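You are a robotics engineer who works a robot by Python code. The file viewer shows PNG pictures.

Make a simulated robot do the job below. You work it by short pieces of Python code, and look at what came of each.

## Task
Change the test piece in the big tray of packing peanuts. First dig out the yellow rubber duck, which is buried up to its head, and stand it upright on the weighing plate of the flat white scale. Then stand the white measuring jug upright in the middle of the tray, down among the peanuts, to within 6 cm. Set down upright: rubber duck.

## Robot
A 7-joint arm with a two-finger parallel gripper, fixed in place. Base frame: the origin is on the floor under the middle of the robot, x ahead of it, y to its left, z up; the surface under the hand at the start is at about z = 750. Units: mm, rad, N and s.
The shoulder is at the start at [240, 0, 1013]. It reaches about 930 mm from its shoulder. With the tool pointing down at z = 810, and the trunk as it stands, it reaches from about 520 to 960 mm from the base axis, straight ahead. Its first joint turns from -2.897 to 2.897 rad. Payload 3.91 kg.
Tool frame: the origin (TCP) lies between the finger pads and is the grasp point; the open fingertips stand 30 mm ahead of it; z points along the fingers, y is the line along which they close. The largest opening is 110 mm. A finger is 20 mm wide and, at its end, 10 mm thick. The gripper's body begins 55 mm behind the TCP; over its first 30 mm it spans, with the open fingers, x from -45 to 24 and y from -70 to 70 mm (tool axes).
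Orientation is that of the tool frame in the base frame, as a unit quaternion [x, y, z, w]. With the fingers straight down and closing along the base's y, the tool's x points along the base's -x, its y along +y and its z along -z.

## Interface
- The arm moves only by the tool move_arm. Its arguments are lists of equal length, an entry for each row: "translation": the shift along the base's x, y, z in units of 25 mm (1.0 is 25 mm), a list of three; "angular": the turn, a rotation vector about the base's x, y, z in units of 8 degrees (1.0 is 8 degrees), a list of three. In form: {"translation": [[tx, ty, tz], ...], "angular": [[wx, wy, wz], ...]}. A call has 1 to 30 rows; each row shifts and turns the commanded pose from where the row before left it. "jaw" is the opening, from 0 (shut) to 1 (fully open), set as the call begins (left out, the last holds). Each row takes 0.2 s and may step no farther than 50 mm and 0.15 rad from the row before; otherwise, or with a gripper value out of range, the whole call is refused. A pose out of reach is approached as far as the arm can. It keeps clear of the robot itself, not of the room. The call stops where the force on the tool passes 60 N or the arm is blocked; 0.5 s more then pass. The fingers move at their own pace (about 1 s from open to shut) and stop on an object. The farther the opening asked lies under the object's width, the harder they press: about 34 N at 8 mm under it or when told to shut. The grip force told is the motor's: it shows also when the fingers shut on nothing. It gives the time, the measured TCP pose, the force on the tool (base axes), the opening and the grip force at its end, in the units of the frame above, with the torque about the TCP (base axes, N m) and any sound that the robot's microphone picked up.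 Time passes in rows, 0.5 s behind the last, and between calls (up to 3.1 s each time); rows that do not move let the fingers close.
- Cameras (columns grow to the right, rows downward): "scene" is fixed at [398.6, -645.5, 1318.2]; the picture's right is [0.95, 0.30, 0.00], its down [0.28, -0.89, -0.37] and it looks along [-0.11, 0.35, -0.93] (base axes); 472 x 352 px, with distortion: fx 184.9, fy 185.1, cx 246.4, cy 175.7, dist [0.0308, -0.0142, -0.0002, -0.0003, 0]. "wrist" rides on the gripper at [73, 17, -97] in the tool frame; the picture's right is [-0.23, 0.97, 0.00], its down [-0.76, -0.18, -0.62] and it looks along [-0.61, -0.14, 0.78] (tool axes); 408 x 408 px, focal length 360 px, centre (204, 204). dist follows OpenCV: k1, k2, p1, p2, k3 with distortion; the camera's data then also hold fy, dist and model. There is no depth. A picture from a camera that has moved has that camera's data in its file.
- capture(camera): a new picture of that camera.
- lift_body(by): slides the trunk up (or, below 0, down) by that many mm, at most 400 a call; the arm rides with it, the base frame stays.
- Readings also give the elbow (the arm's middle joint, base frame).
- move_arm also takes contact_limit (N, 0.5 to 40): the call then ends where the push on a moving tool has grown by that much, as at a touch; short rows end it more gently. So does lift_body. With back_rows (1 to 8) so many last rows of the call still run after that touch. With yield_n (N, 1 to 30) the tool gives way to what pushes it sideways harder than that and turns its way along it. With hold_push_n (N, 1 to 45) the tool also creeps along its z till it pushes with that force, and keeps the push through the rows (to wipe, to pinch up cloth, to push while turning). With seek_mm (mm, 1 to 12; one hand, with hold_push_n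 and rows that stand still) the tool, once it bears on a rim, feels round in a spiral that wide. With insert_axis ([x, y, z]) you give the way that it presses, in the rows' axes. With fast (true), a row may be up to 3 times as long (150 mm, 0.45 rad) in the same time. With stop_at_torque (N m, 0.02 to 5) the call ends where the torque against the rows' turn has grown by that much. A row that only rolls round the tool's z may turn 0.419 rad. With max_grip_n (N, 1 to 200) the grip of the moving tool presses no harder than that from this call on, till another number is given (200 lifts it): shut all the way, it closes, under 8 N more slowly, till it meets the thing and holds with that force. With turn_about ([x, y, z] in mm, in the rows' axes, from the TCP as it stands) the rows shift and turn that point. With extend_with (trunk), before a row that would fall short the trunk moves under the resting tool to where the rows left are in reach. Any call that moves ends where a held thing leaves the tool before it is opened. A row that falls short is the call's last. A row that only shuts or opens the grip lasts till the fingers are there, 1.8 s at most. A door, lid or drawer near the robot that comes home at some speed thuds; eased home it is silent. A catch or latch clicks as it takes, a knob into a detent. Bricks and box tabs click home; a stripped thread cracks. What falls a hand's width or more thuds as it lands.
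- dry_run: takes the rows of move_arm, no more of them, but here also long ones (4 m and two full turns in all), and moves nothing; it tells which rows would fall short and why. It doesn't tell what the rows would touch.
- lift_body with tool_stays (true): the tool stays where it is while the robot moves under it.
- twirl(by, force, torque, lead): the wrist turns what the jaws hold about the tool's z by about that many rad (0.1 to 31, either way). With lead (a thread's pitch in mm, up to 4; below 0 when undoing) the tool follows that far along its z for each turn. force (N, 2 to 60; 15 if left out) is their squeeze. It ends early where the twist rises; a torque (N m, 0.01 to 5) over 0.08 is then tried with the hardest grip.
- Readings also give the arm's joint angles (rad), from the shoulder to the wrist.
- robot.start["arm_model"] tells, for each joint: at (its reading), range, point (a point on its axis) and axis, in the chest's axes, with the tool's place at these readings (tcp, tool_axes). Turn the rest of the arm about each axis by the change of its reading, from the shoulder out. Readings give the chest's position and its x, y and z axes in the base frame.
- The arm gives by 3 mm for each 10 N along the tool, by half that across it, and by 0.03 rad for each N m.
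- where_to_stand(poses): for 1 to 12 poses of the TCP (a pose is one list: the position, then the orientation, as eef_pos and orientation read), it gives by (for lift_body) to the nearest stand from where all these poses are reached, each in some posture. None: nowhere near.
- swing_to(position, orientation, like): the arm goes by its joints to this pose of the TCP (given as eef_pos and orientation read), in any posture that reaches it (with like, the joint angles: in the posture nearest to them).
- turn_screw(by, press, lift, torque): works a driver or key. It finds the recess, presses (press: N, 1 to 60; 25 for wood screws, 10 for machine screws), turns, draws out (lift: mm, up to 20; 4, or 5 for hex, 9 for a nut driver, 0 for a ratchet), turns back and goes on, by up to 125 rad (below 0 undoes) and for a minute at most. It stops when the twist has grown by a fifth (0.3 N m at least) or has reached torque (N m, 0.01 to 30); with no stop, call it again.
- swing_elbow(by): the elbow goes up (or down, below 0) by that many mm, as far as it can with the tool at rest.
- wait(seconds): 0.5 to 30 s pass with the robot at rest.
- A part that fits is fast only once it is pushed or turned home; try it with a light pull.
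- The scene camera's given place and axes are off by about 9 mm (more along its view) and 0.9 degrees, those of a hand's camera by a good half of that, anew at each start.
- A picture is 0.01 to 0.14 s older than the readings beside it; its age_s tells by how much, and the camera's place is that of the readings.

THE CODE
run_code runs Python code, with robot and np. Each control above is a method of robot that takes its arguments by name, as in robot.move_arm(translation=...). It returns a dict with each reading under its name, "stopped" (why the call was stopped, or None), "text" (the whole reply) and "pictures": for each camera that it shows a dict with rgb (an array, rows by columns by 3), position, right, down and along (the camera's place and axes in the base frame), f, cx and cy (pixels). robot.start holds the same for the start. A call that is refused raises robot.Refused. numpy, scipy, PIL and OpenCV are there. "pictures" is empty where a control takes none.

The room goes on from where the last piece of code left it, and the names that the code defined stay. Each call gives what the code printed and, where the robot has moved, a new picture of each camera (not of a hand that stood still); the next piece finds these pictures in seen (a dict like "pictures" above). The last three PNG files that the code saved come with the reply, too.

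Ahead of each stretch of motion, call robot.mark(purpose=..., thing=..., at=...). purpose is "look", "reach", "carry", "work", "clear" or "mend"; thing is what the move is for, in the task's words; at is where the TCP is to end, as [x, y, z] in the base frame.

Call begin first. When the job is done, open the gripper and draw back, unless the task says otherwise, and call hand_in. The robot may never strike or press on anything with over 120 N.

Request:
begin()

```text
The code runs in /workdir/runs/start0.
time: 0.0
eef_pos: [107.0, -393.4, 992.9]
orientation: [0.0, 1.0, -0.001, 0.0]
wrist_force: [0.2, 0.3, 0.1]
moment: [0.01, 0.0, -0.01]
opening: 110.0
finger_force: 0.0
joint angles: [0.855, 1.843, 1.241, 1.976, 1.187, 1.752, 0.23]
elbow: [442.7, -280.0, 1120.3]
trunk travel left (down, up): [-528.0, 155.0]
chest position: [139.6, -0.2, 1012.8]
chest axes: [[1.0, 0.0, 0.0], [0.0, 1.0, 0.0], [0.0, 0.0, 1.0]]
at 0 s; pictures: scene, wrist
```

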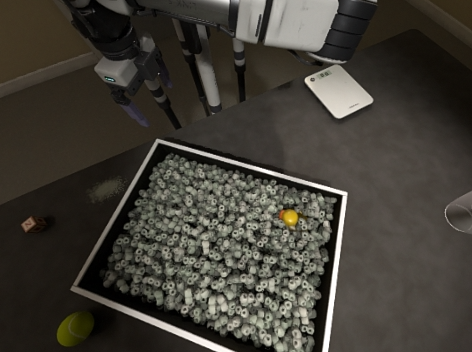

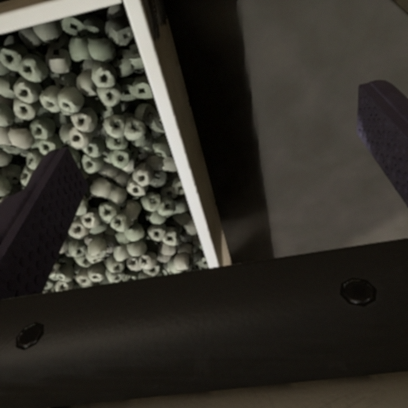

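```python
import numpy as np, cv2
from PIL import Image
s=robot.start
for k,v in s.items():
    if k!='pictures': print(k,v)
for c,p in s['pictures'].items():
    print(c,{k:v for k,v in p.items() if k!='rgb'})
def save(p,name,scale=3,box=None):
    im=Image.fromarray(np.asarray(p['rgb']).astype(np.uint8))
    if box: im=im.crop(box)
    im=im.resize((int(im.width*scale),int(im.height*scale)),Image.BICUBIC)
    im.save(name)
save(s['pictures']['scene'],'a.png',3)
save(s['pictures']['scene'],'b.png',12,(255,185,325,250))
```

```text
stopped None
text time: 0.0
eef_pos: [107.0, -393.4, 992.9]
orientation: [0.0, 1.0, -0.001, 0.0]
wrist_force: [0.2, 0.3, 0.1]
moment: [0.01, 0.0, -0.01]
opening: 110.0
finger_force: 0.0
joint angles: [0.855, 1.843, 1.241, 1.976, 1.187, 1.752, 0.23]
elbow: [442.7, -280.0, 1120.3]
trunk travel left (down, up): [-528.0, 155.0]
chest position: [139.6, -0.2, 1012.8]
chest axes: [[1.0, 0.0, 0.0], [0.0, 1.0, 0.0], [0.0, 0.0, 1.0]]
time 0.0
eef_pos [107.0, -393.4, 992.9]
orientation [0.0, 1.0, -0.001, 0.0]
wrist_force [0.2, 0.3, 0.1]
moment [0.01, 0.0, -0.01]
opening 110.0
finger_force 0.0
joint angles [0.855, 1.843, 1.241, 1.976, 1.187, 1.752, 0.23]
elbow [442.7, -280.0, 1120.3]
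trunk travel left (down, up) [-528.0, 155.0]
chest position [139.6, -0.2, 1012.8]
chest axes [[1.0, 0.0, 0.0], [0.0, 1.0, 0.0], [0.0, 0.0, 1.0]]
arm_model {'at': [0.85451, 1.84237, 1.2418, 1.97554, 1.18595, 1.75231, 0.23091], 'range': [[-2.86234, 2.86234], [-1.15192, 2.16421], [-2.56563, 2.56563], [0.03491, 2.56563], [-2.86234, 2.86234], [-2.00713, 2.00713], [-3.00197, 3.00197]], 'point': [[100.0, 0.0, 100.0], [100.0, 0.0, 0.0], [168.3, -78.5, 29.0], [300.5, -281.2, 107.6], [200.0, -338.4, 141.4], [-34.4, -393.5, 185.6], [-34.4, -393.5, 115.6]], 'axis': [[0.0, 0.0, -1.0], [-0.7542, -0.6566, 0.0], [0.6326, -0.7266, 0.2683], [-0.077, -0.4037, -0.9117], [-0.9575, -0.225, 0.1805], [0.2288, -0.9735, 0.0], [-0.0001, 0.0, -1.0]], 'slides': [False, False, False, False, False, False, False], 'tcp': [-34.4, -393.5, -19.4], 'tool_axes': [[-1.0, 0.0001, 0.0001], [0.0001, 1.0, 0.0], [-0.0001, 0.0, -1.0]]}
scene {'position': array([ 398.6, -645.5, 1318.2]), 'right': array([0.9533, 0.302 , 0.    ]), 'down': array([ 0.2809, -0.8867, -0.3671]), 'along': array([-0.1109,  0.35  , -0.9302]), 'f': 184.9, 'cx': 246.4, 'cy': 175.7, 'fy': 185.1, 'dist': array([ 0.0308, -0.0142, -0.0002, -0.0003,  0.    ]), 'model': 'radial', 'age_s': 0.126}
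wrist {'position': array([  31.7, -375.6, 1090.3]), 'right': array([ 2.280e-01,  9.736e-01, -6.000e-04]), 'down': array([ 0.7612, -0.1779,  0.6236]), 'along': array([ 0.6071, -0.1426, -0.7817]), 'f': 360.1, 'cx': 204.0, 'cy': 204.0, 'age_s': 0.094}
at 0 s; pictures: a.png, b.png
```

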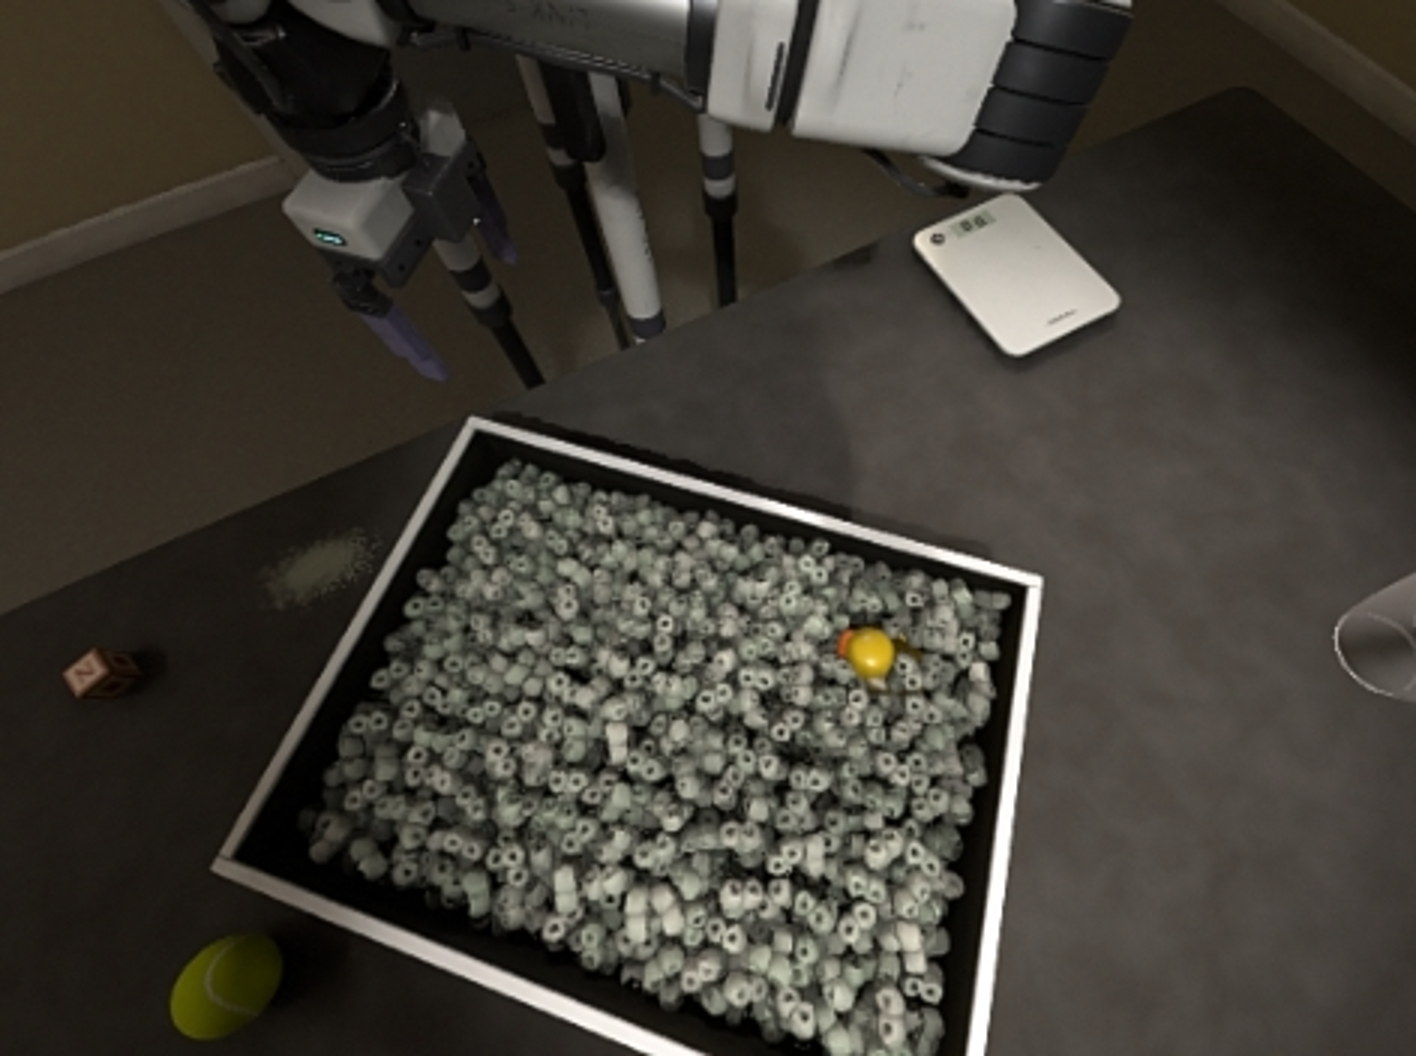

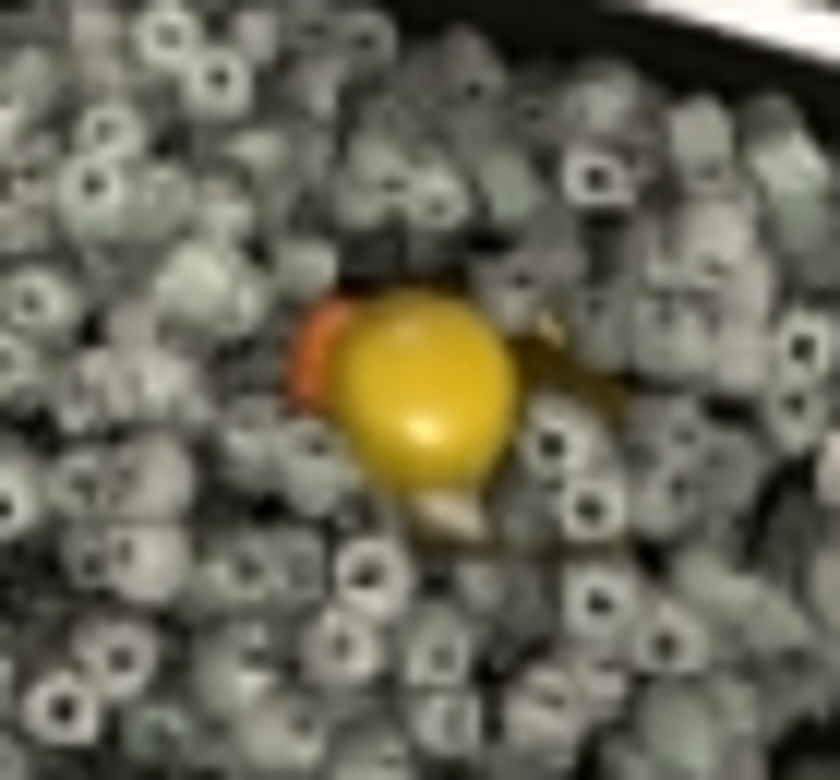

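```python
from scipy.spatial.transform import Rotation as R
def ray(p,u,v):
    fy=p.get('fy',p['f'])
    if 'dist' in p and p['dist'] is not None:
        K=np.array([[p['f'],0,p['cx']],[0,fy,p['cy']],[0,0,1.]])
        x,y=cv2.undistortPoints(np.array([[[u,v]]],float),K,np.array(p['dist'],float))[0,0]
    else: x,y=(u-p['cx'])/p['f'],(v-p['cy'])/fy
    d=np.array(p['right'])*x+np.array(p['down'])*y+np.array(p['along'])
    return np.array(p['position'],float),d/np.linalg.norm(d)
def atz(p,u,v,z):
    o,d=ray(p,u,v); return o+d*(z-o[2])/d[2]
def proj(p,X):
    X=np.atleast_2d(np.array(X,float))-np.array(p['position'])
    c=np.stack([X@np.array(p['right']),X@np.array(p['down']),X@np.array(p['along'])],1)
    fy=p.get('fy',p['f'])
    K=np.array([[p['f'],0,p['cx']],[0,fy,p['cy']],[0,0,1.]])
    d=np.array(p['dist'],float) if p.get('dist') is not None else np.zeros(5)
    return cv2.projectPoints(c,np.zeros(3),np.zeros(3),K,d)[0][:,0]
def tri(rs):
    A=np.zeros((3,3));b=np.zeros(3)
    for o,d in rs:
        M=np.eye(3)-np.outer(d,d);A+=M;b+=M@o
    X=np.linalg.solve(A,b)
    return X,[np.linalg.norm(np.cross(X-o,d)) for o,d in rs]
np.set_printoptions(precision=1,suppress=True)
S0=s['pictures']['scene'];W0=s['pictures']['wrist']
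for n,(u,v) in dict(duck=(290.3,217.5),c1=(472/3,418/3),c2=(1043/3,578/3),c3=(212/3,868/3),s1=(912/3,238/3),s2=(1015/3,192/3),s3=(1125/3,302/3),s4=(1015/3,360/3),jug=(1385/3,650/3),ball=(75,329),block=(34,224)).items():
    print(n,[atz(S0,u,v,z) for z in (750,800,850)])
print(tri([ray(S0,472/3,418/3),ray(W0,140,-10)]))
save(S0,'a.png',10,(412,165,472,255))
save(W0,'b.png',3)
save(S0,'c.png',10,(295,55,385,130))
```

```text
duck [array([ 498.5, -521.1,  750. ]), array([ 489.7, -532. ,  800. ]), array([ 480.9, -543. ,  850. ])]
c1 [array([ -12.6, -395. ,  750. ]), array([  23.6, -417.1,  800. ]), array([  59.8, -439.1,  850. ])]
c2 [array([ 653.8, -389.9,  750. ]), array([ 631.4, -412.4,  800. ]), array([ 608.9, -434.9,  850. ])]
c3 [array([ -11.8, -876.3,  750. ]), array([  24.3, -856. ,  800. ]), array([  60.4, -835.6,  850. ])]
s1 [array([428.2,  45.2, 750. ]), array([425.6, -15.6, 800. ]), array([423. , -76.4, 850. ])]
s2 [array([550.1, 173.9, 750. ]), array([536.8, 101.8, 800. ]), array([523.5,  29.7, 850. ])]
s3 [array([711.3,  15.8, 750. ]), array([683.8, -42.4, 800. ]), array([ 656.3, -100.6,  850. ])]
s4 [array([ 589.3, -116.9,  750. ]), array([ 572.5, -163.4,  800. ]), array([ 555.7, -210. ,  850. ])]
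jug [array([ 986. , -362.6,  750. ]), array([ 934.3, -387.5,  800. ]), array([ 882.6, -412.4,  850. ])]
ball [array([  51.1, -945.8,  750. ]), array([  81.7, -919.3,  800. ]), array([ 112.3, -892.9,  850. ])]
block [array([-220.2, -767. ,  750. ]), array([-165.8, -756.3,  800. ]), array([-111.3, -745.6,  850. ])]
(array([  53.1, -427.5,  834.8]), [np.float64(6.552130615011894), np.float64(6.552130615012034)])
at 0 s; pictures: a.png, b.png, c.png
```

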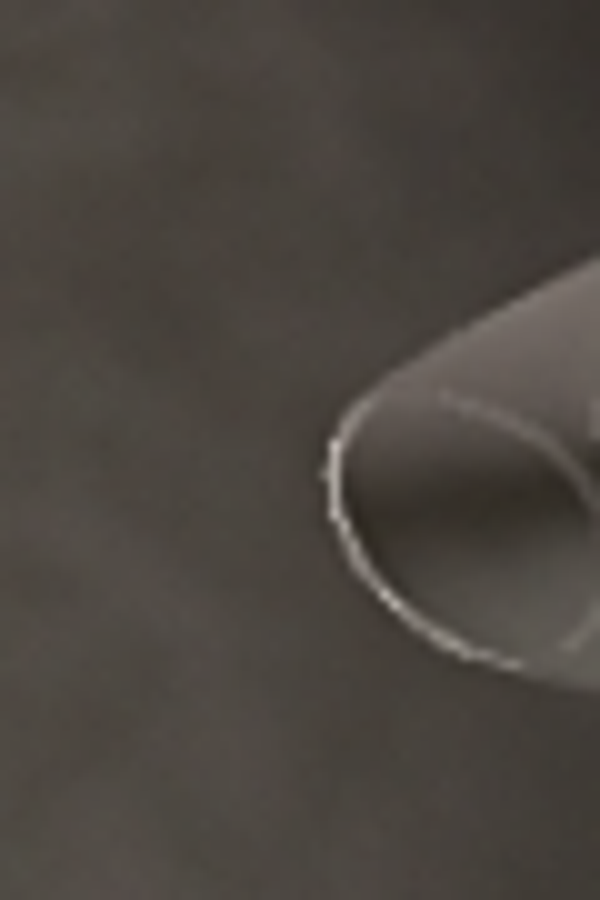

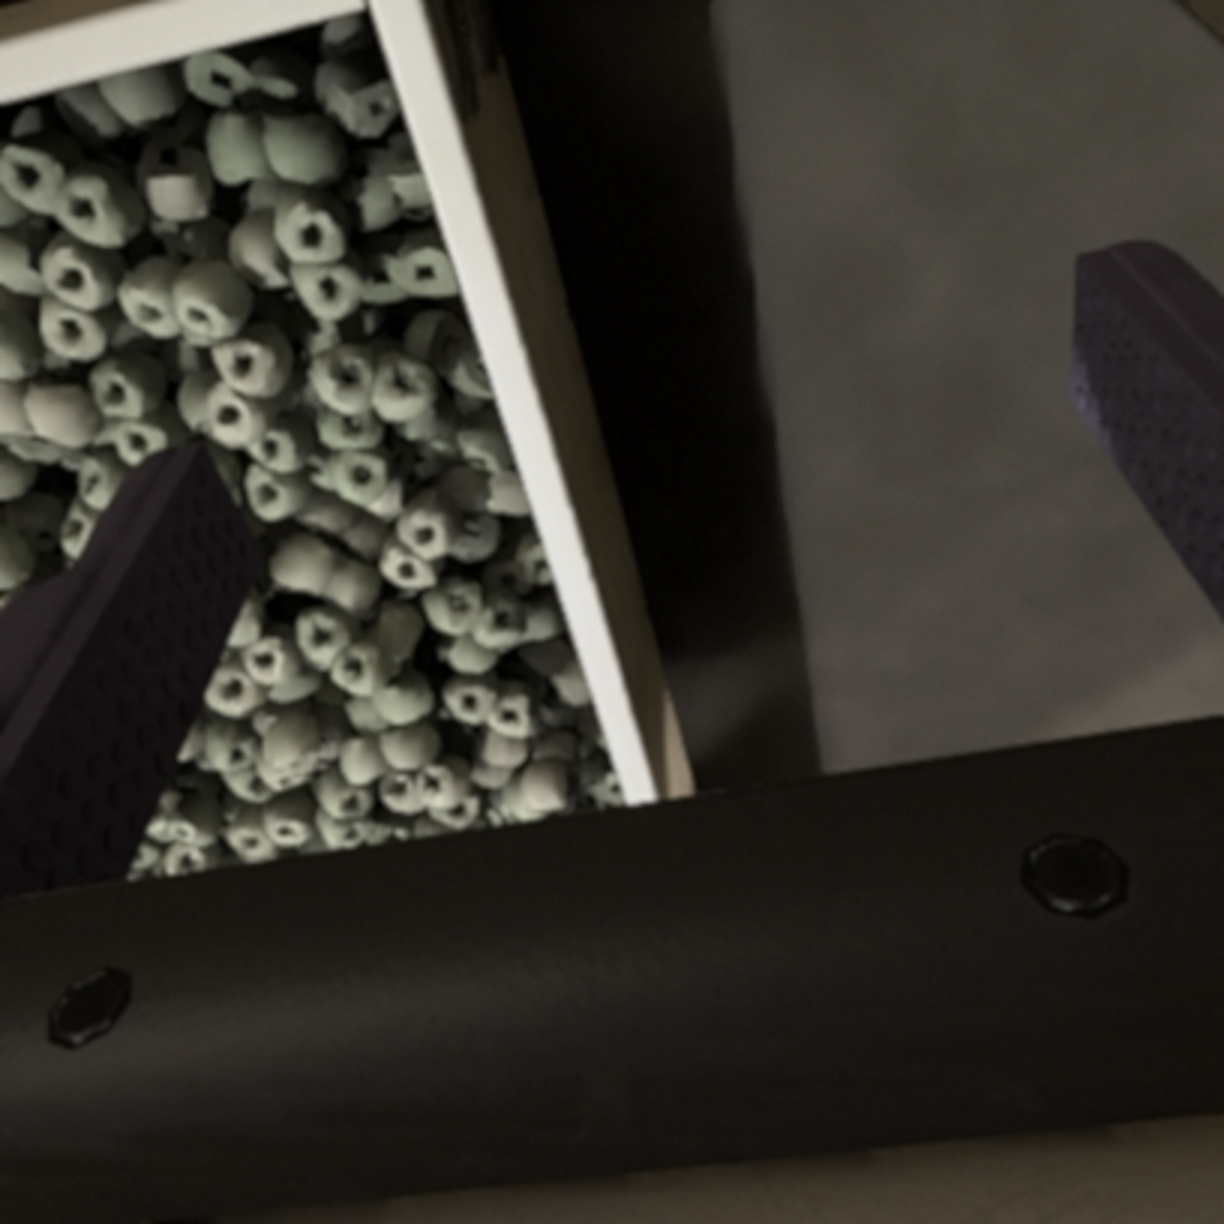

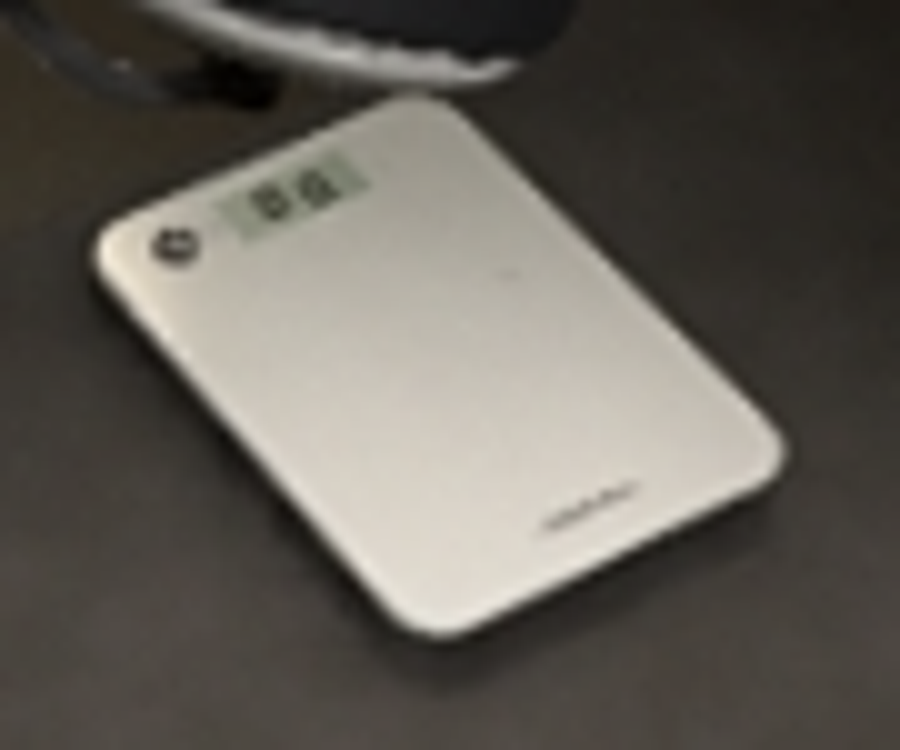

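```python
print(tri([ray(S0,477/3,430/3),ray(W0,368/3,10/3)]))
last=dict(s)
def pose(r=None):
    r=r or last
    return np.array(r['eef_pos'],float),R.from_quat(r['orientation'])
def ease(n,kind='both'):
    t=np.arange(n+1)/n
    if kind=='both': return 0.5-0.5*np.cos(np.pi*t)
    if kind=='in': return 1-np.cos(np.pi*t/2)
    if kind=='out': return np.sin(np.pi*t/2)
    return t
def rows_from(Ps,Rs):
    tr=[((Ps[i+1]-Ps[i])/25).tolist() for i in range(len(Ps)-1)]
    an=[(np.degrees((Rs[i+1]*Rs[i].inv()).as_rotvec())/8).tolist() for i in range(len(Ps)-1)]
    return dict(translation=tr,angular=an)
def line(P1,R1=None,n=10,kind='both',start=None):
    P0,R0=start or pose()
    R1=R0 if R1 is None else R1
    rv=(R1*R0.inv()).as_rotvec()
    e=ease(n,kind)
    return rows_from([P0+(np.array(P1)-P0)*a for a in e],[R.from_rotvec(rv*a)*R0 for a in e])
log=[]
def go(rows,**k):
    global last
    r=robot.move_arm(**rows,**k); last=r; log.append(r)
    print(r['text']); return r
Rdown=R.from_quat([0,1,0,0])
print(robot.dry_run(**line([485,-538,830],Rdown,20))['text'])
print(robot.where_to_stand(poses=[[485,-538,830,0,1,0,0],[570,-10,840,0,1,0,0]]))
```

```text
(array([  59.7, -439.1,  830.8]), [np.float64(3.658979459500998), np.float64(3.6589794595009244)])
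every row is in reach
{'stopped': None, 'text': 'by: 0.0', 'by': 0.0, 'pictures': {}}
at 0 s; pictures: scene, wrist
```

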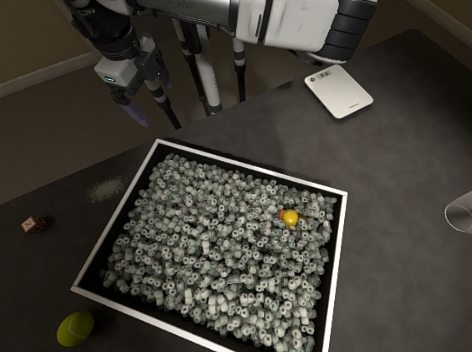

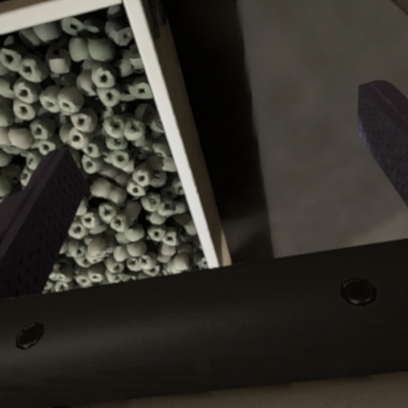

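```python
robot.mark(purpose="reach",thing="yellow rubber duck",at=[485,-538,830])
r=go(line([375,-500,950],Rdown,12),jaw=0.72)
W1=r['pictures']['wrist'] if 'wrist' in r['pictures'] else robot.capture(camera='wrist')['pictures']['wrist']
print(r['pictures'].keys())
W1=robot.capture(camera='wrist')['pictures']['wrist']; S1=robot.capture(camera='scene')['pictures']['scene']
save(W1,'a.png',3); save(S1,'b.png',3)
```

```text
time: 2.8
eef_pos: [374.8, -499.6, 950.4]
orientation: [0.0, 1.0, 0.0, -0.001]
wrist_force: [0.0, 0.1, 0.0]
moment: [-0.01, -0.03, 0.05]
opening: 79.1
finger_force: 0.0
joint angles: [0.452, 1.784, 1.4, 1.663, 1.339, 1.717, 0.991]
elbow: [538.7, -183.3, 1095.7]
joints allow a turn about the tool's z of: [1.92, -4.014]
trunk travel left (down, up): [-528.0, 155.0]
chest position: [139.8, 0.6, 1013.3]
chest axes: [[1.0, 0.0, 0.0], [0.0, 1.0, 0.0], [0.0, 0.0, 1.0]]
dict_keys([])
at 3 s; pictures: scene, wrist, a.png, b.png
```

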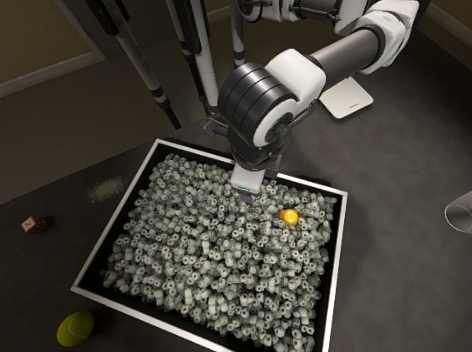

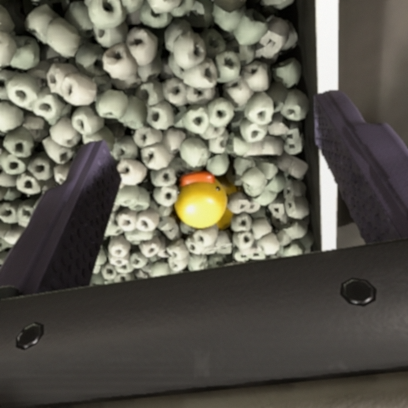

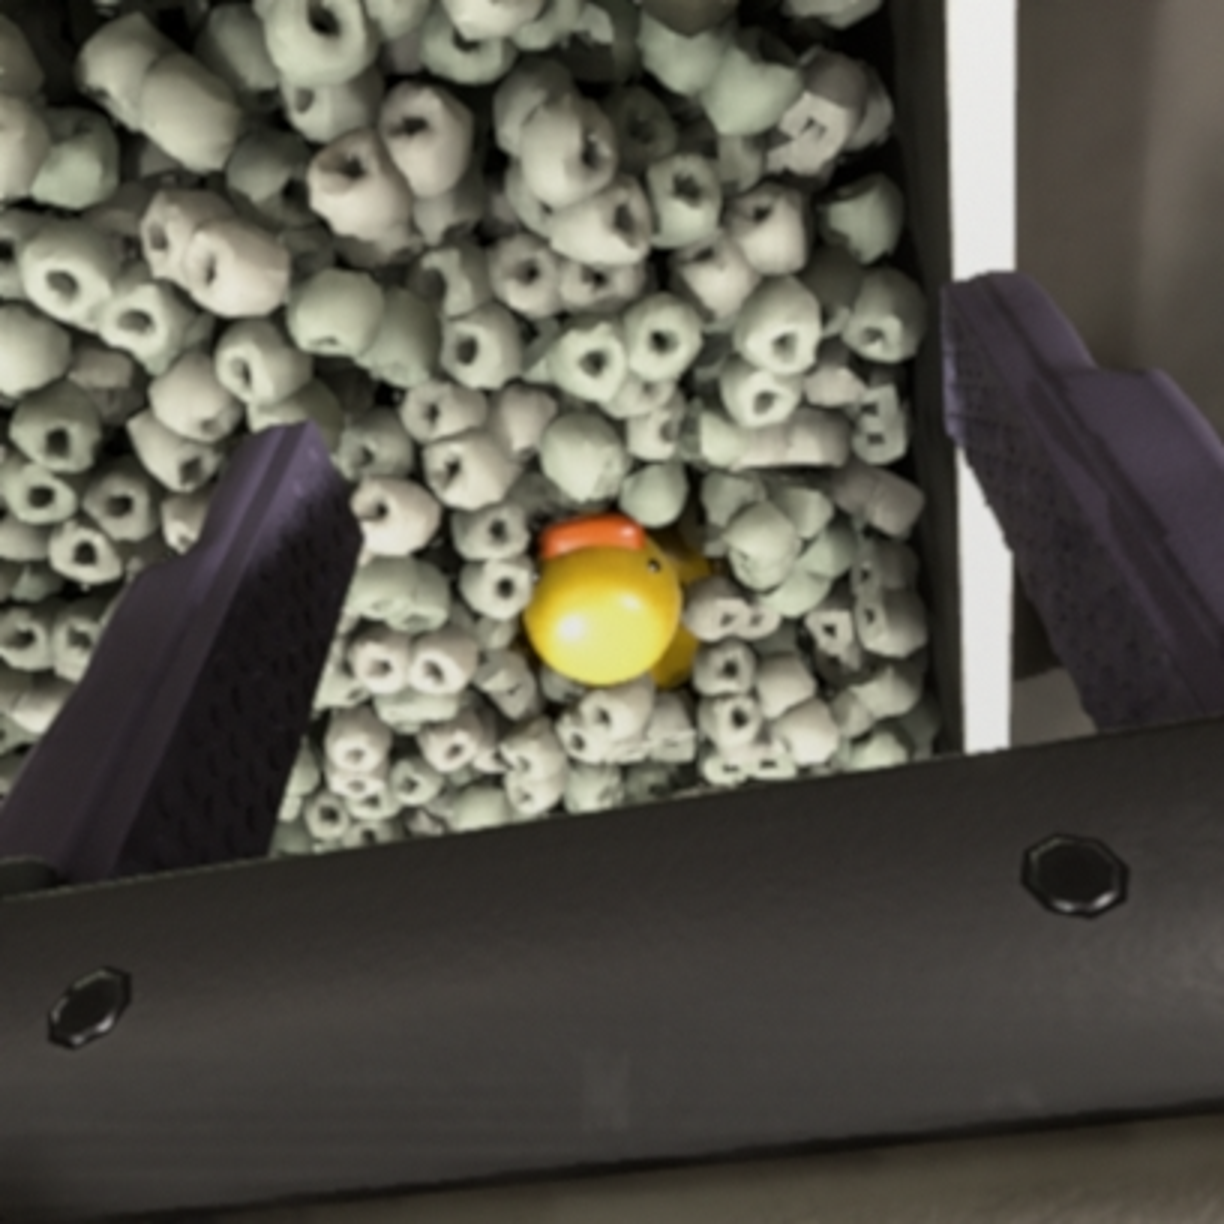

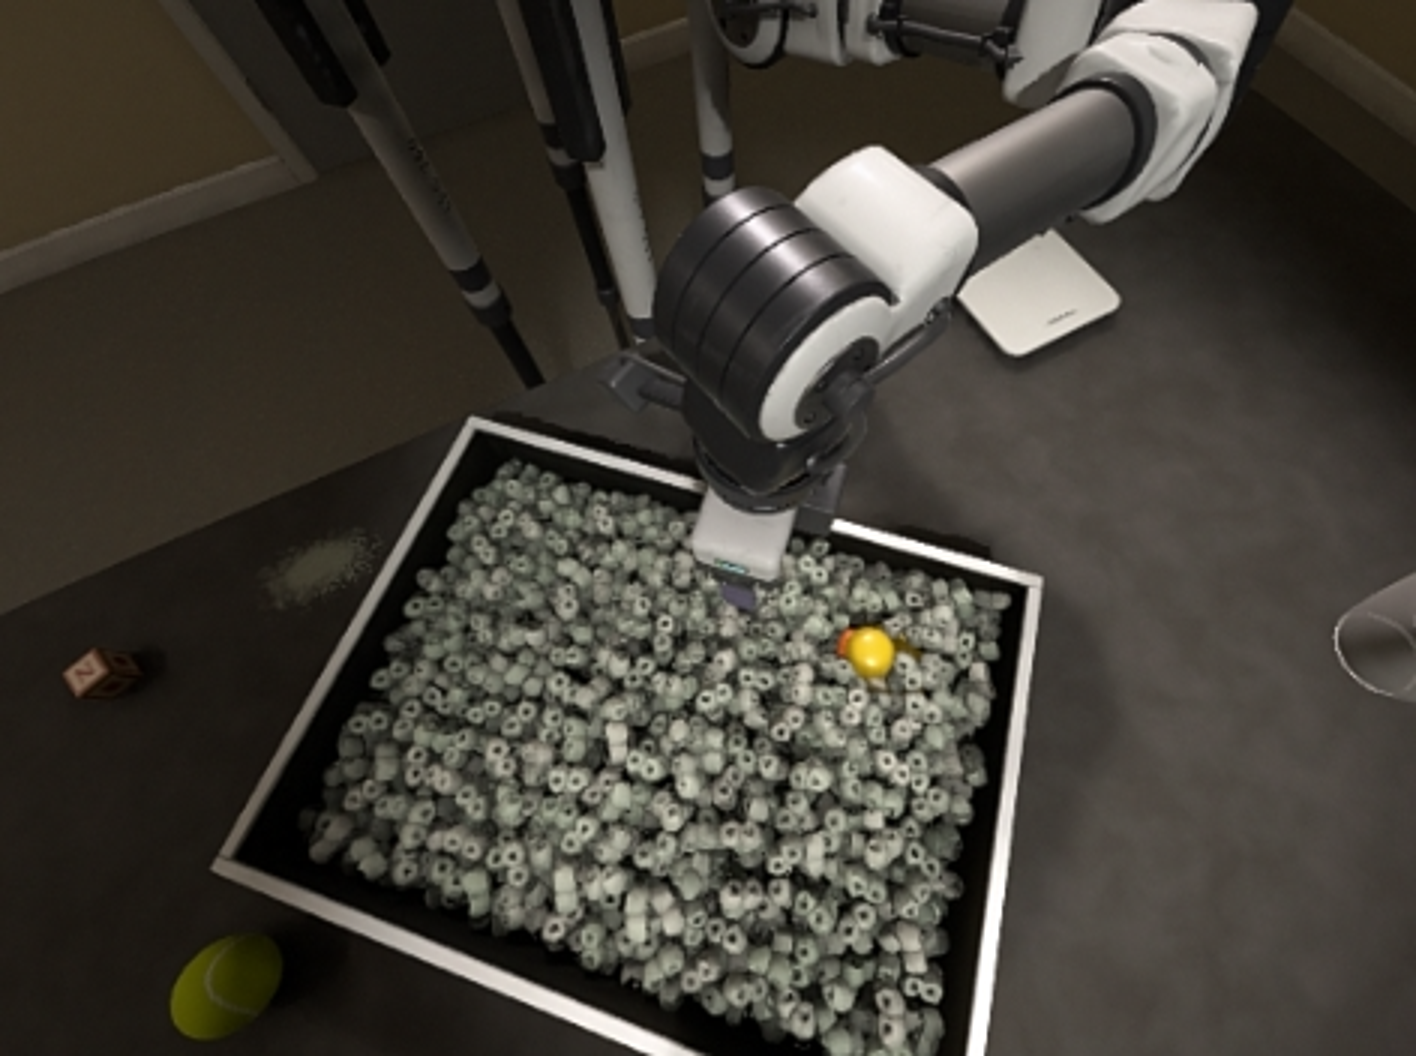

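```python
print({k:v for k,v in W1.items() if k!='rgb'})
X,e=tri([ray(S0,290.3,217.5),ray(W1,603/3,613/3)]);print(X,e)
for p,w in((S0,16.2),(W1,152/3)):
    print((X-p['position'])@p['along']*w/p['f'])
print('beak',tri([ray(S0,281.3,214.4),ray(W1,592/3,530/3)]))
# rim line in W0 and W1
for z in (830,840,850,860):
    print(z,atz(W0,368/3,10/3,z),atz(W0,625/3,805/3,z),atz(W1,946/3,0,z),atz(W1,965/3,750/3,z),atz(W1,1016/3,0,z))
save(W1,'a.png',8,(150,150,260,260))
```

```text
{'position': array([ 300.8, -483.4, 1046.7]), 'right': array([0.2, 1. , 0. ]), 'down': array([ 0.8, -0.2,  0.6]), 'along': array([ 0.6, -0.1, -0.8]), 'f': 360.1, 'cx': 204.0, 'cy': 204.0, 'age_s': 0.106}
[ 490.2 -531.3  800.8] [np.float64(1.0638298802183608), np.float64(1.0638298802186172)]
44.77893337237851
44.17930650410292
beak (array([ 465.7, -528.8,  793.7]), [np.float64(1.2866485545357722), np.float64(1.2866485545356845)])
830 [  62.  -436.3  830. ] [ 321.3 -438.8  830. ] [ 347.5 -433.6  830. ] [ 540.6 -436.   830. ] [ 350.4 -421.6  830. ]
840 [  60.8 -434.   840. ] [ 310.2 -436.3  840. ] [ 345.4 -435.9  840. ] [ 529.5 -438.2  840. ] [ 348.1 -424.4  840. ]
850 [  59.7 -431.7  850. ] [ 299.1 -433.9  850. ] [ 343.2 -438.2  850. ] [ 518.5 -440.3  850. ] [ 345.8 -427.3  850. ]
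860 [  58.5 -429.3  860. ] [ 288.  -431.5  860. ] [ 341.1 -440.5  860. ] [ 507.4 -442.5  860. ] [ 343.5 -430.1  860. ]
at 3 s; pictures: a.png
```

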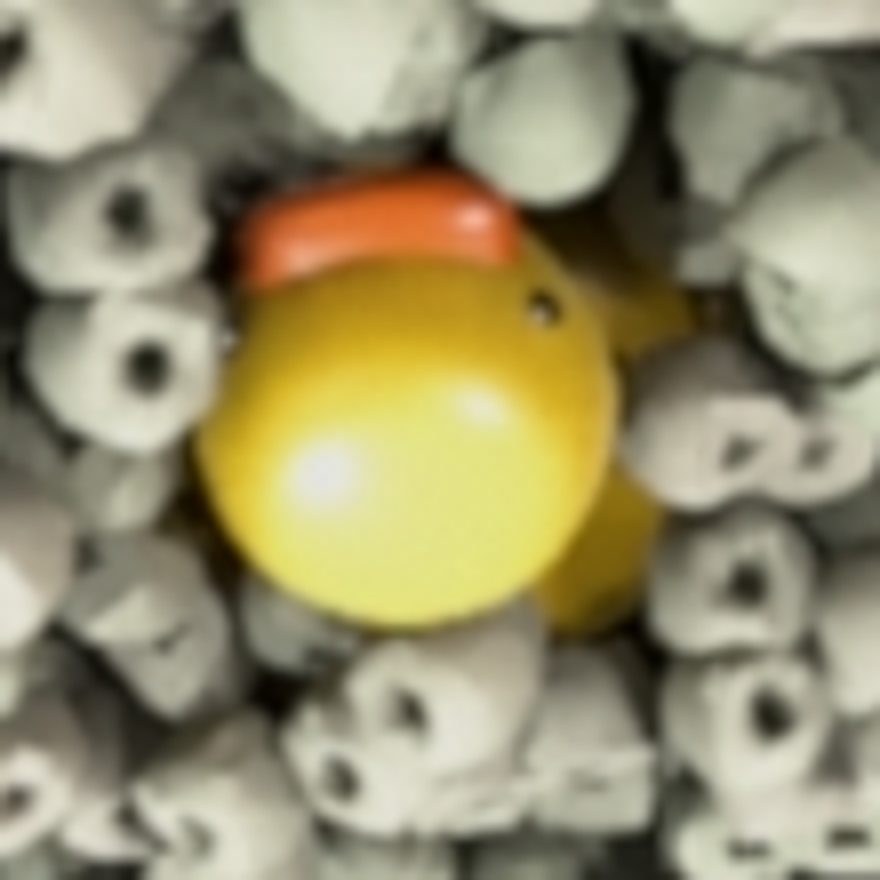

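```python
robot.mark(purpose="reach",thing="yellow rubber duck",at=[488,-531,820])
r=go(line([486,-531,880],Rdown,8),jaw=0.56)
def snap():
    return robot.capture(camera='wrist')['pictures']['wrist'],robot.capture(camera='scene')['pictures']['scene']
W2,S2=snap()
save(W2,'a.png',3); save(S2,'b.png',3)
```

```text
time: 4.9
eef_pos: [485.5, -532.0, 879.8]
orientation: [0.0, 1.0, 0.0, -0.001]
wrist_force: [-0.5, 0.4, 0.4]
moment: [-0.01, -0.01, -0.03]
opening: 62.1
finger_force: 0.1
joint angles: [0.419, 1.684, 1.513, 1.426, 1.464, 1.644, 1.29]
elbow: [553.4, -180.8, 1057.6]
joints allow a turn about the tool's z of: [1.571, -4.363]
trunk travel left (down, up): [-528.0, 155.0]
chest position: [139.8, 0.6, 1013.3]
chest axes: [[1.0, 0.0, 0.0], [0.0, 1.0, 0.0], [0.0, 0.0, 1.0]]
at 5 s; pictures: scene, wrist, a.png, b.png
```

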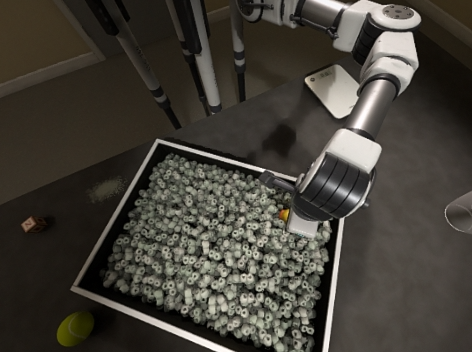

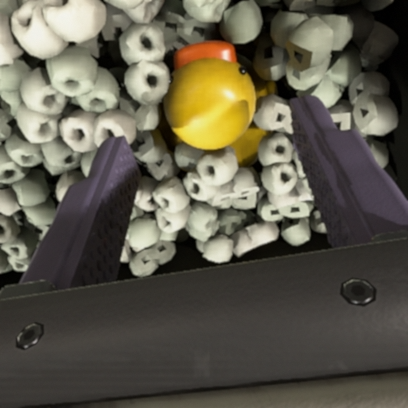

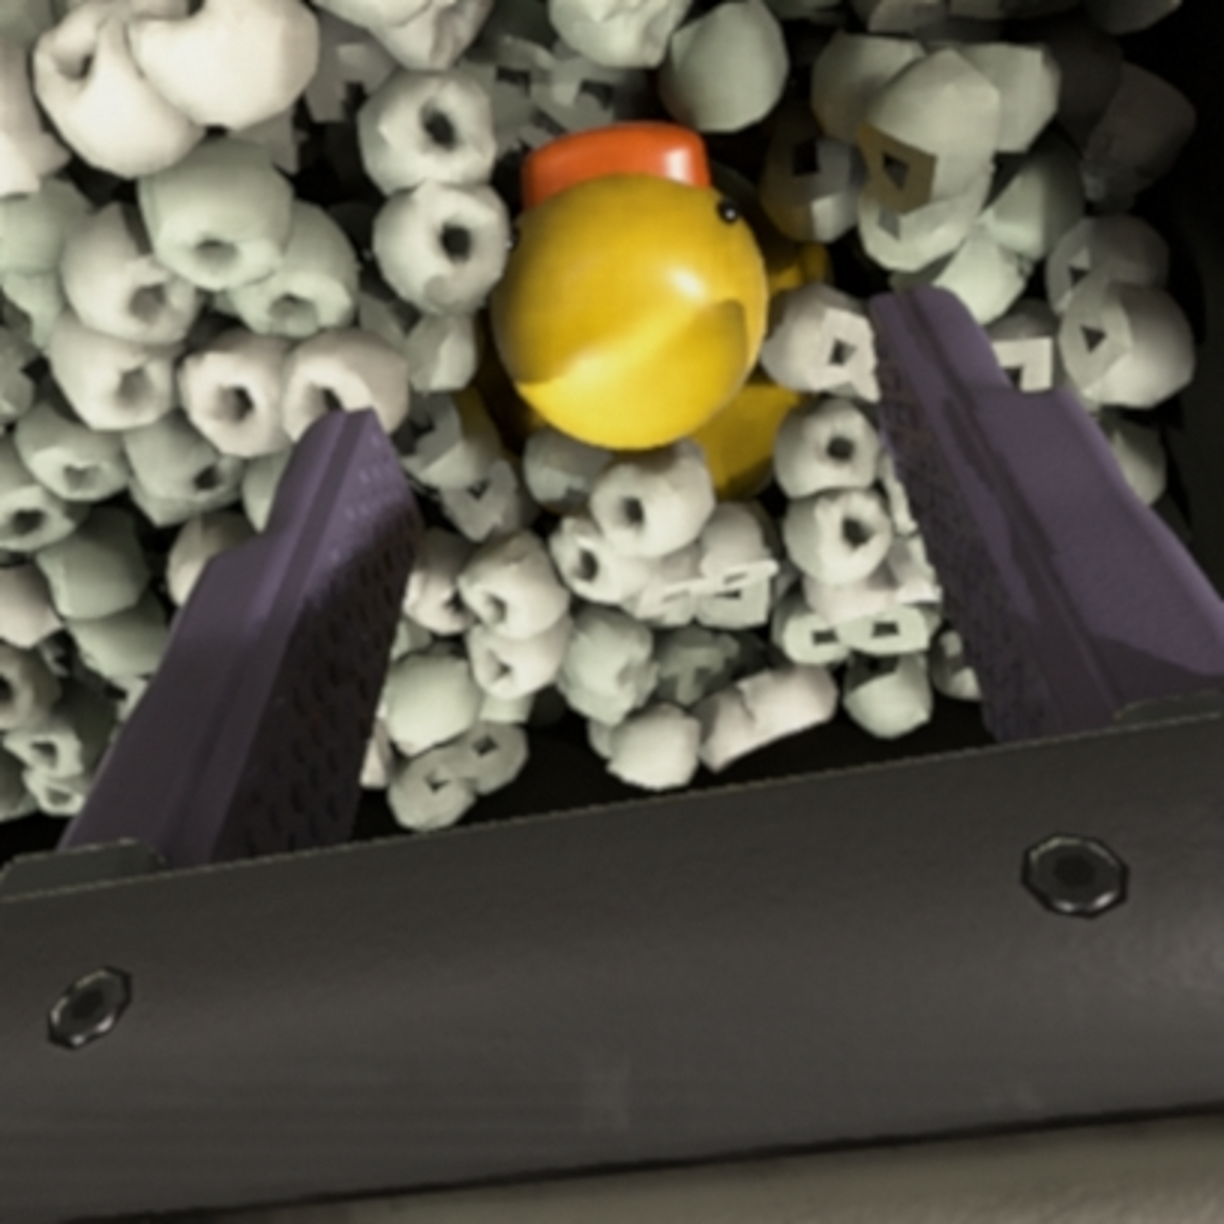

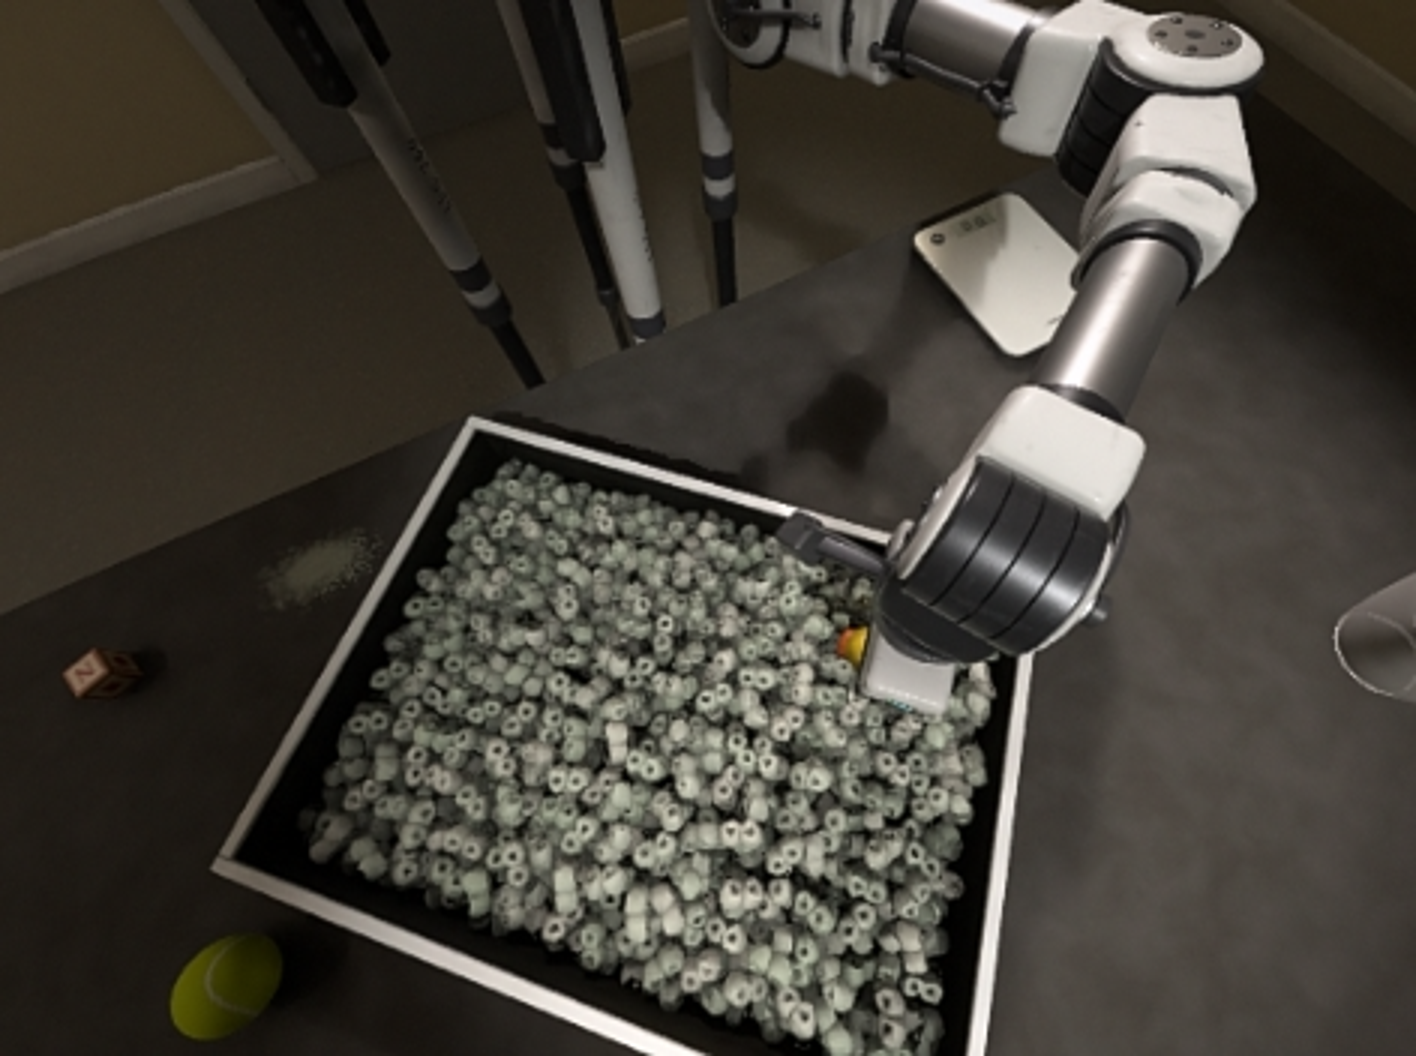

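```python
def t2(a,b,A=W1,B=W2,k=3): 
    X,e=tri([ray(A,a[0]/k,a[1]/k),ray(B,b[0]/k,b[1]/k)]);return X,np.round(e,1)
X,e=t2((603,613),(629,309));print('head',X,e, np.linalg.norm(X-W2['position']))
def ang(p,a,b,k=3): return np.arccos(ray(p,a[0]/k,a[1]/k)[1]@ray(p,b[0]/k,b[1]/k)[1])
print('dia',2*np.sin(ang(W2,(491,309),(767,309))/2)*np.linalg.norm(X-W2['position']),2*np.sin(ang(W1,(524,613),(682,613))/2)*np.linalg.norm(X-W1['position']))
print('eyeR',t2((654,566),(729,211)));print('eyeL',t2((534,578),(512,238)))
print('beak',t2((592,517),(612,124)))
for n,a,b in [('pL1',(505,587),(456,241)),('pL2',(497,530),(437,126)),('pR',(727,620),(842,352)),('pR2',(729,668),(838,447)),('pback',(601,716),(633,512)),('pl3',(379,666),(236,402)),('pr3',(740,718),(853,530))]:
    print(n,t2(a,b))
P,Rm=pose()
for y in (-31,31):
    print([proj(W2,P+Rm.apply([x,y,30]))[0]*3 for x in (10,5,0,-5,-10)])
```

```text
head [ 475.9 -526.6  820.4] [0.1 0.1] 169.65238886007583
dia 41.41416400413513 42.213081324176855
eyeR (array([ 465.3, -509.9,  818.6]), array([0.6, 0.6]))
eyeL (array([ 462.3, -541.7,  817.8]), array([0.6, 0.6]))
beak (array([ 452.3, -523.9,  809.6]), array([0.3, 0.3]))
pL1 (array([ 458.9, -548.3,  824. ]), array([0.4, 0.4]))
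pL2 (array([ 444.9, -546.9,  818.5]), array([0.2, 0.2]))
pR (array([ 496. , -494.9,  808.4]), array([0.6, 0.6]))
pR2 (array([ 513.9, -497.4,  808.6]), array([0.5, 0.5]))
pback (array([ 507.2, -533.9,  826.8]), array([0.9, 0.9]))
pl3 (array([ 473.3, -587.6,  828.6]), array([0.4, 0.4]))
pr3 (array([ 526.5, -497.1,  816.9]), array([0.2, 0.2]))
[array([366.3, 453.2]), array([379.7, 484.2]), array([392.5, 514. ]), array([404.8, 542.6]), array([416.7, 570. ])]
[array([828.7, 354.6]), array([832.8, 389.7]), array([836.8, 423.3]), array([840.6, 455.5]), array([844.3, 486.4])]
at 5 s; pictures: none, as the robot has not moved
```

```python
robot.mark(purpose="reach",thing="yellow rubber duck",at=[486,-531.5,833])
r=go(line([486,-531.5,833],Rdown,8),jaw=0.51,contact_limit=8)
W3,S3=snap()
save(W3,'a.png',3)
```

```text
time: 7.3
eef_pos: [485.8, -530.4, 834.6]
orientation: [0.0, 1.0, 0.0, -0.001]
wrist_force: [0.0, 0.6, 0.3]
moment: [-0.03, 0.01, -0.03]
opening: 56.2
finger_force: 0.0
joint angles: [0.412, 1.627, 1.567, 1.45, 1.515, 1.583, 1.279]
elbow: [554.1, -178.2, 1032.5]
joints allow a turn about the tool's z of: [1.571, -4.189]
trunk travel left (down, up): [-528.0, 155.0]
chest position: [139.8, 0.6, 1013.3]
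chest axes: [[1.0, 0.0, 0.0], [0.0, 1.0, 0.0], [0.0, 0.0, 1.0]]
at 8 s; pictures: scene, wrist, a.png
```

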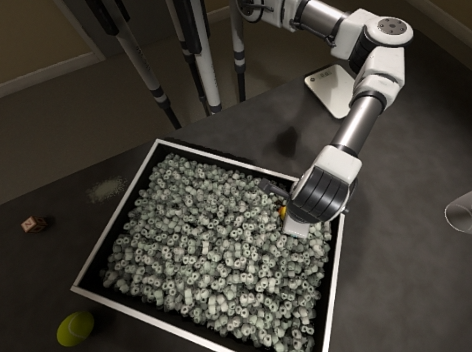

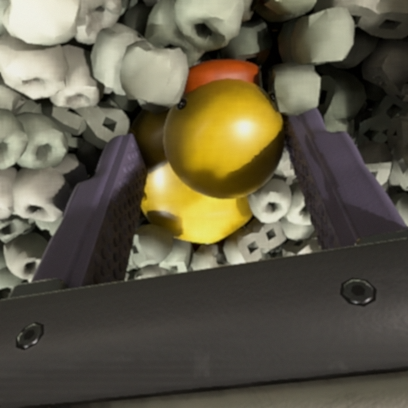

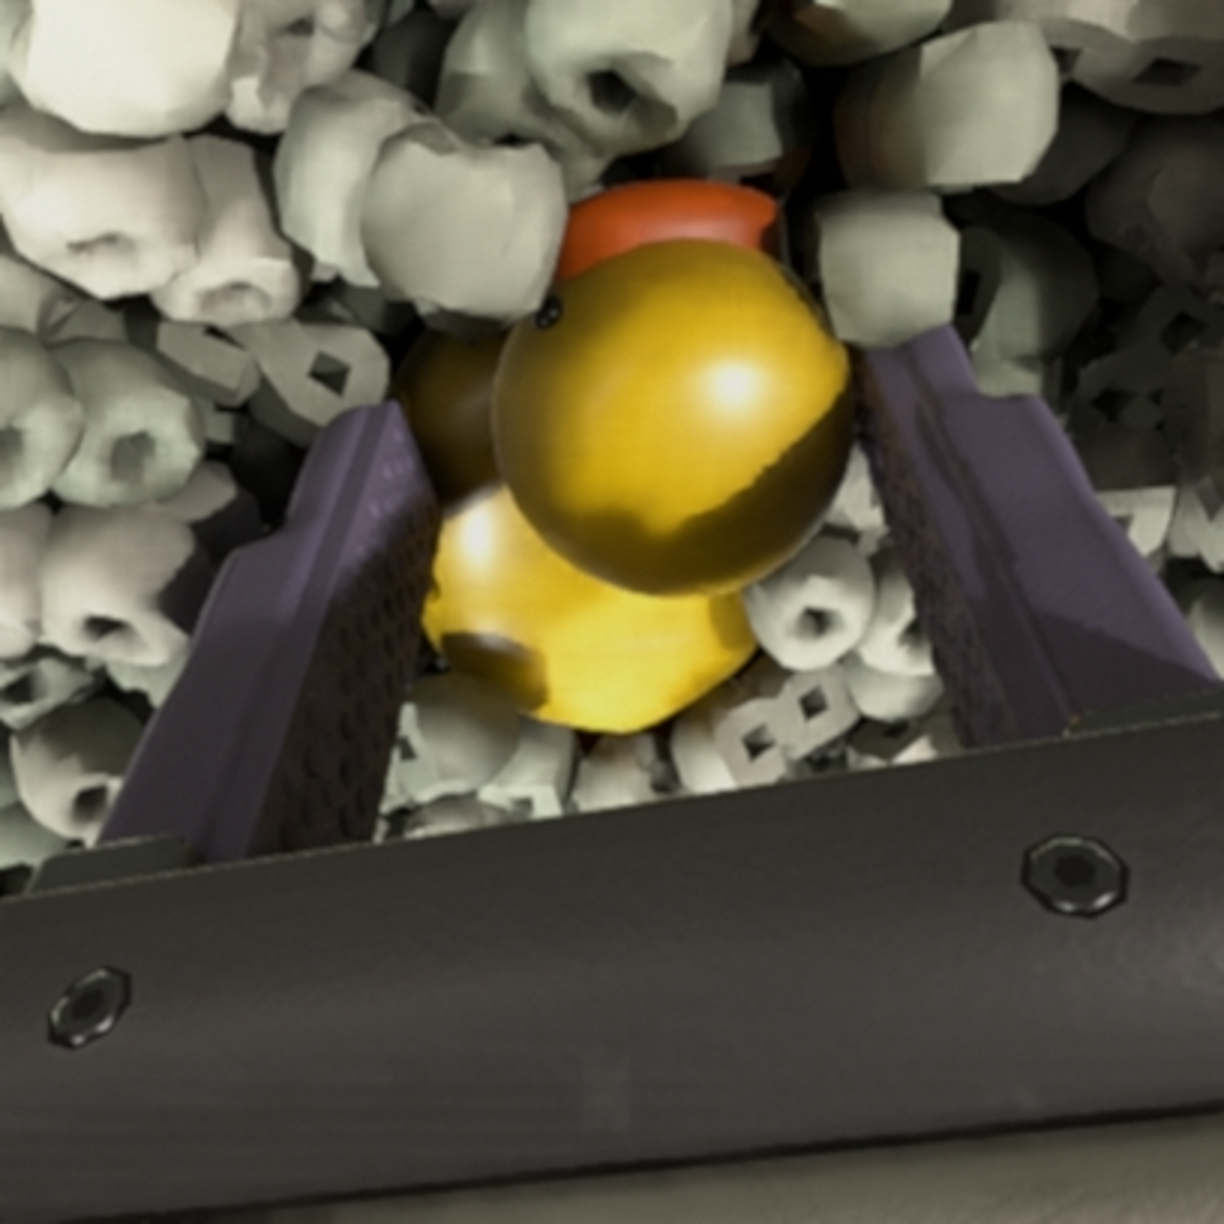

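```python
def sphere(p,pts,dia,k=3):
    D=np.array([ray(p,u/k,v/k)[1] for u,v in pts])
    n=np.linalg.lstsq(D,np.ones(len(D)),rcond=None)[0]
    c=1/np.linalg.norm(n); n*=c
    return p['position']+n*dia/2/np.sqrt(1-c*c)
def onsphere(p,u,v,C,rad,k=3):
    o,d=ray(p,u/k,v/k);t=(C-o)@d;h=rad**2-np.sum((o+d*t-C)**2)
    return o+d*(t-np.sqrt(max(h,0)))-C
C2=sphere(W2,[(491,309),(767,309),(632,173),(635,449),(535,405),(730,405)],41.8);print(C2)
C3=sphere(W3,[(494,410),(857,410),(680,239),(680,596),(548,545),(800,548)],41.8);print(C3)
print('eyes before',onsphere(W2,729,211,C2,21.3),onsphere(W2,512,238,C2,21.3))
print('left eye now',onsphere(W3,547,312,C3,21.3))
print('expected if unmoved',proj(W3,[[475.9,-526.6,820.4],[465.3,-509.9,818.6],[462.3,-541.7,817.8],[452.3,-523.9,809.6]])*3)
```

```text
[ 478.7 -526.9  815.9]
[ 473.7 -519.   815.9]
eyes before [-11.8  17.7  -1.1] [-15.4 -14.7  -1. ]
left eye now [-18.2 -10.5   3.7]
expected if unmoved [[616.3 470.3]
 [741.6 351.3]
 [459.8 384.2]
 [591.6 237.6]]
at 8 s; pictures: none, as the robot has not moved
```

```python
robot.mark(purpose="reach",thing="yellow rubber duck",at=[483,-531,835])
r=go(line([483,-531,835],Rdown,4),jaw=0.0,max_grip_n=20)
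W4,S4=snap()
save(W4,'a.png',3)
```

```text
time: 9.7
eef_pos: [483.3, -531.4, 833.5]
orientation: [0.0, 1.0, 0.001, 0.002]
wrist_force: [-0.2, 0.3, 0.0]
moment: [0.0, 0.01, 0.0]
opening: 40.3
finger_force: 18.6
joint angles: [0.417, 1.628, 1.571, 1.454, 1.518, 1.583, 1.271]
elbow: [555.9, -179.3, 1031.4]
joints allow a turn about the tool's z of: [1.745, -4.189]
trunk travel left (down, up): [-528.0, 155.0]
chest position: [139.8, 0.6, 1013.3]
chest axes: [[1.0, 0.0, 0.0], [0.0, 1.0, 0.0], [0.0, 0.0, 1.0]]
at 10 s; pictures: scene, wrist, a.png
```

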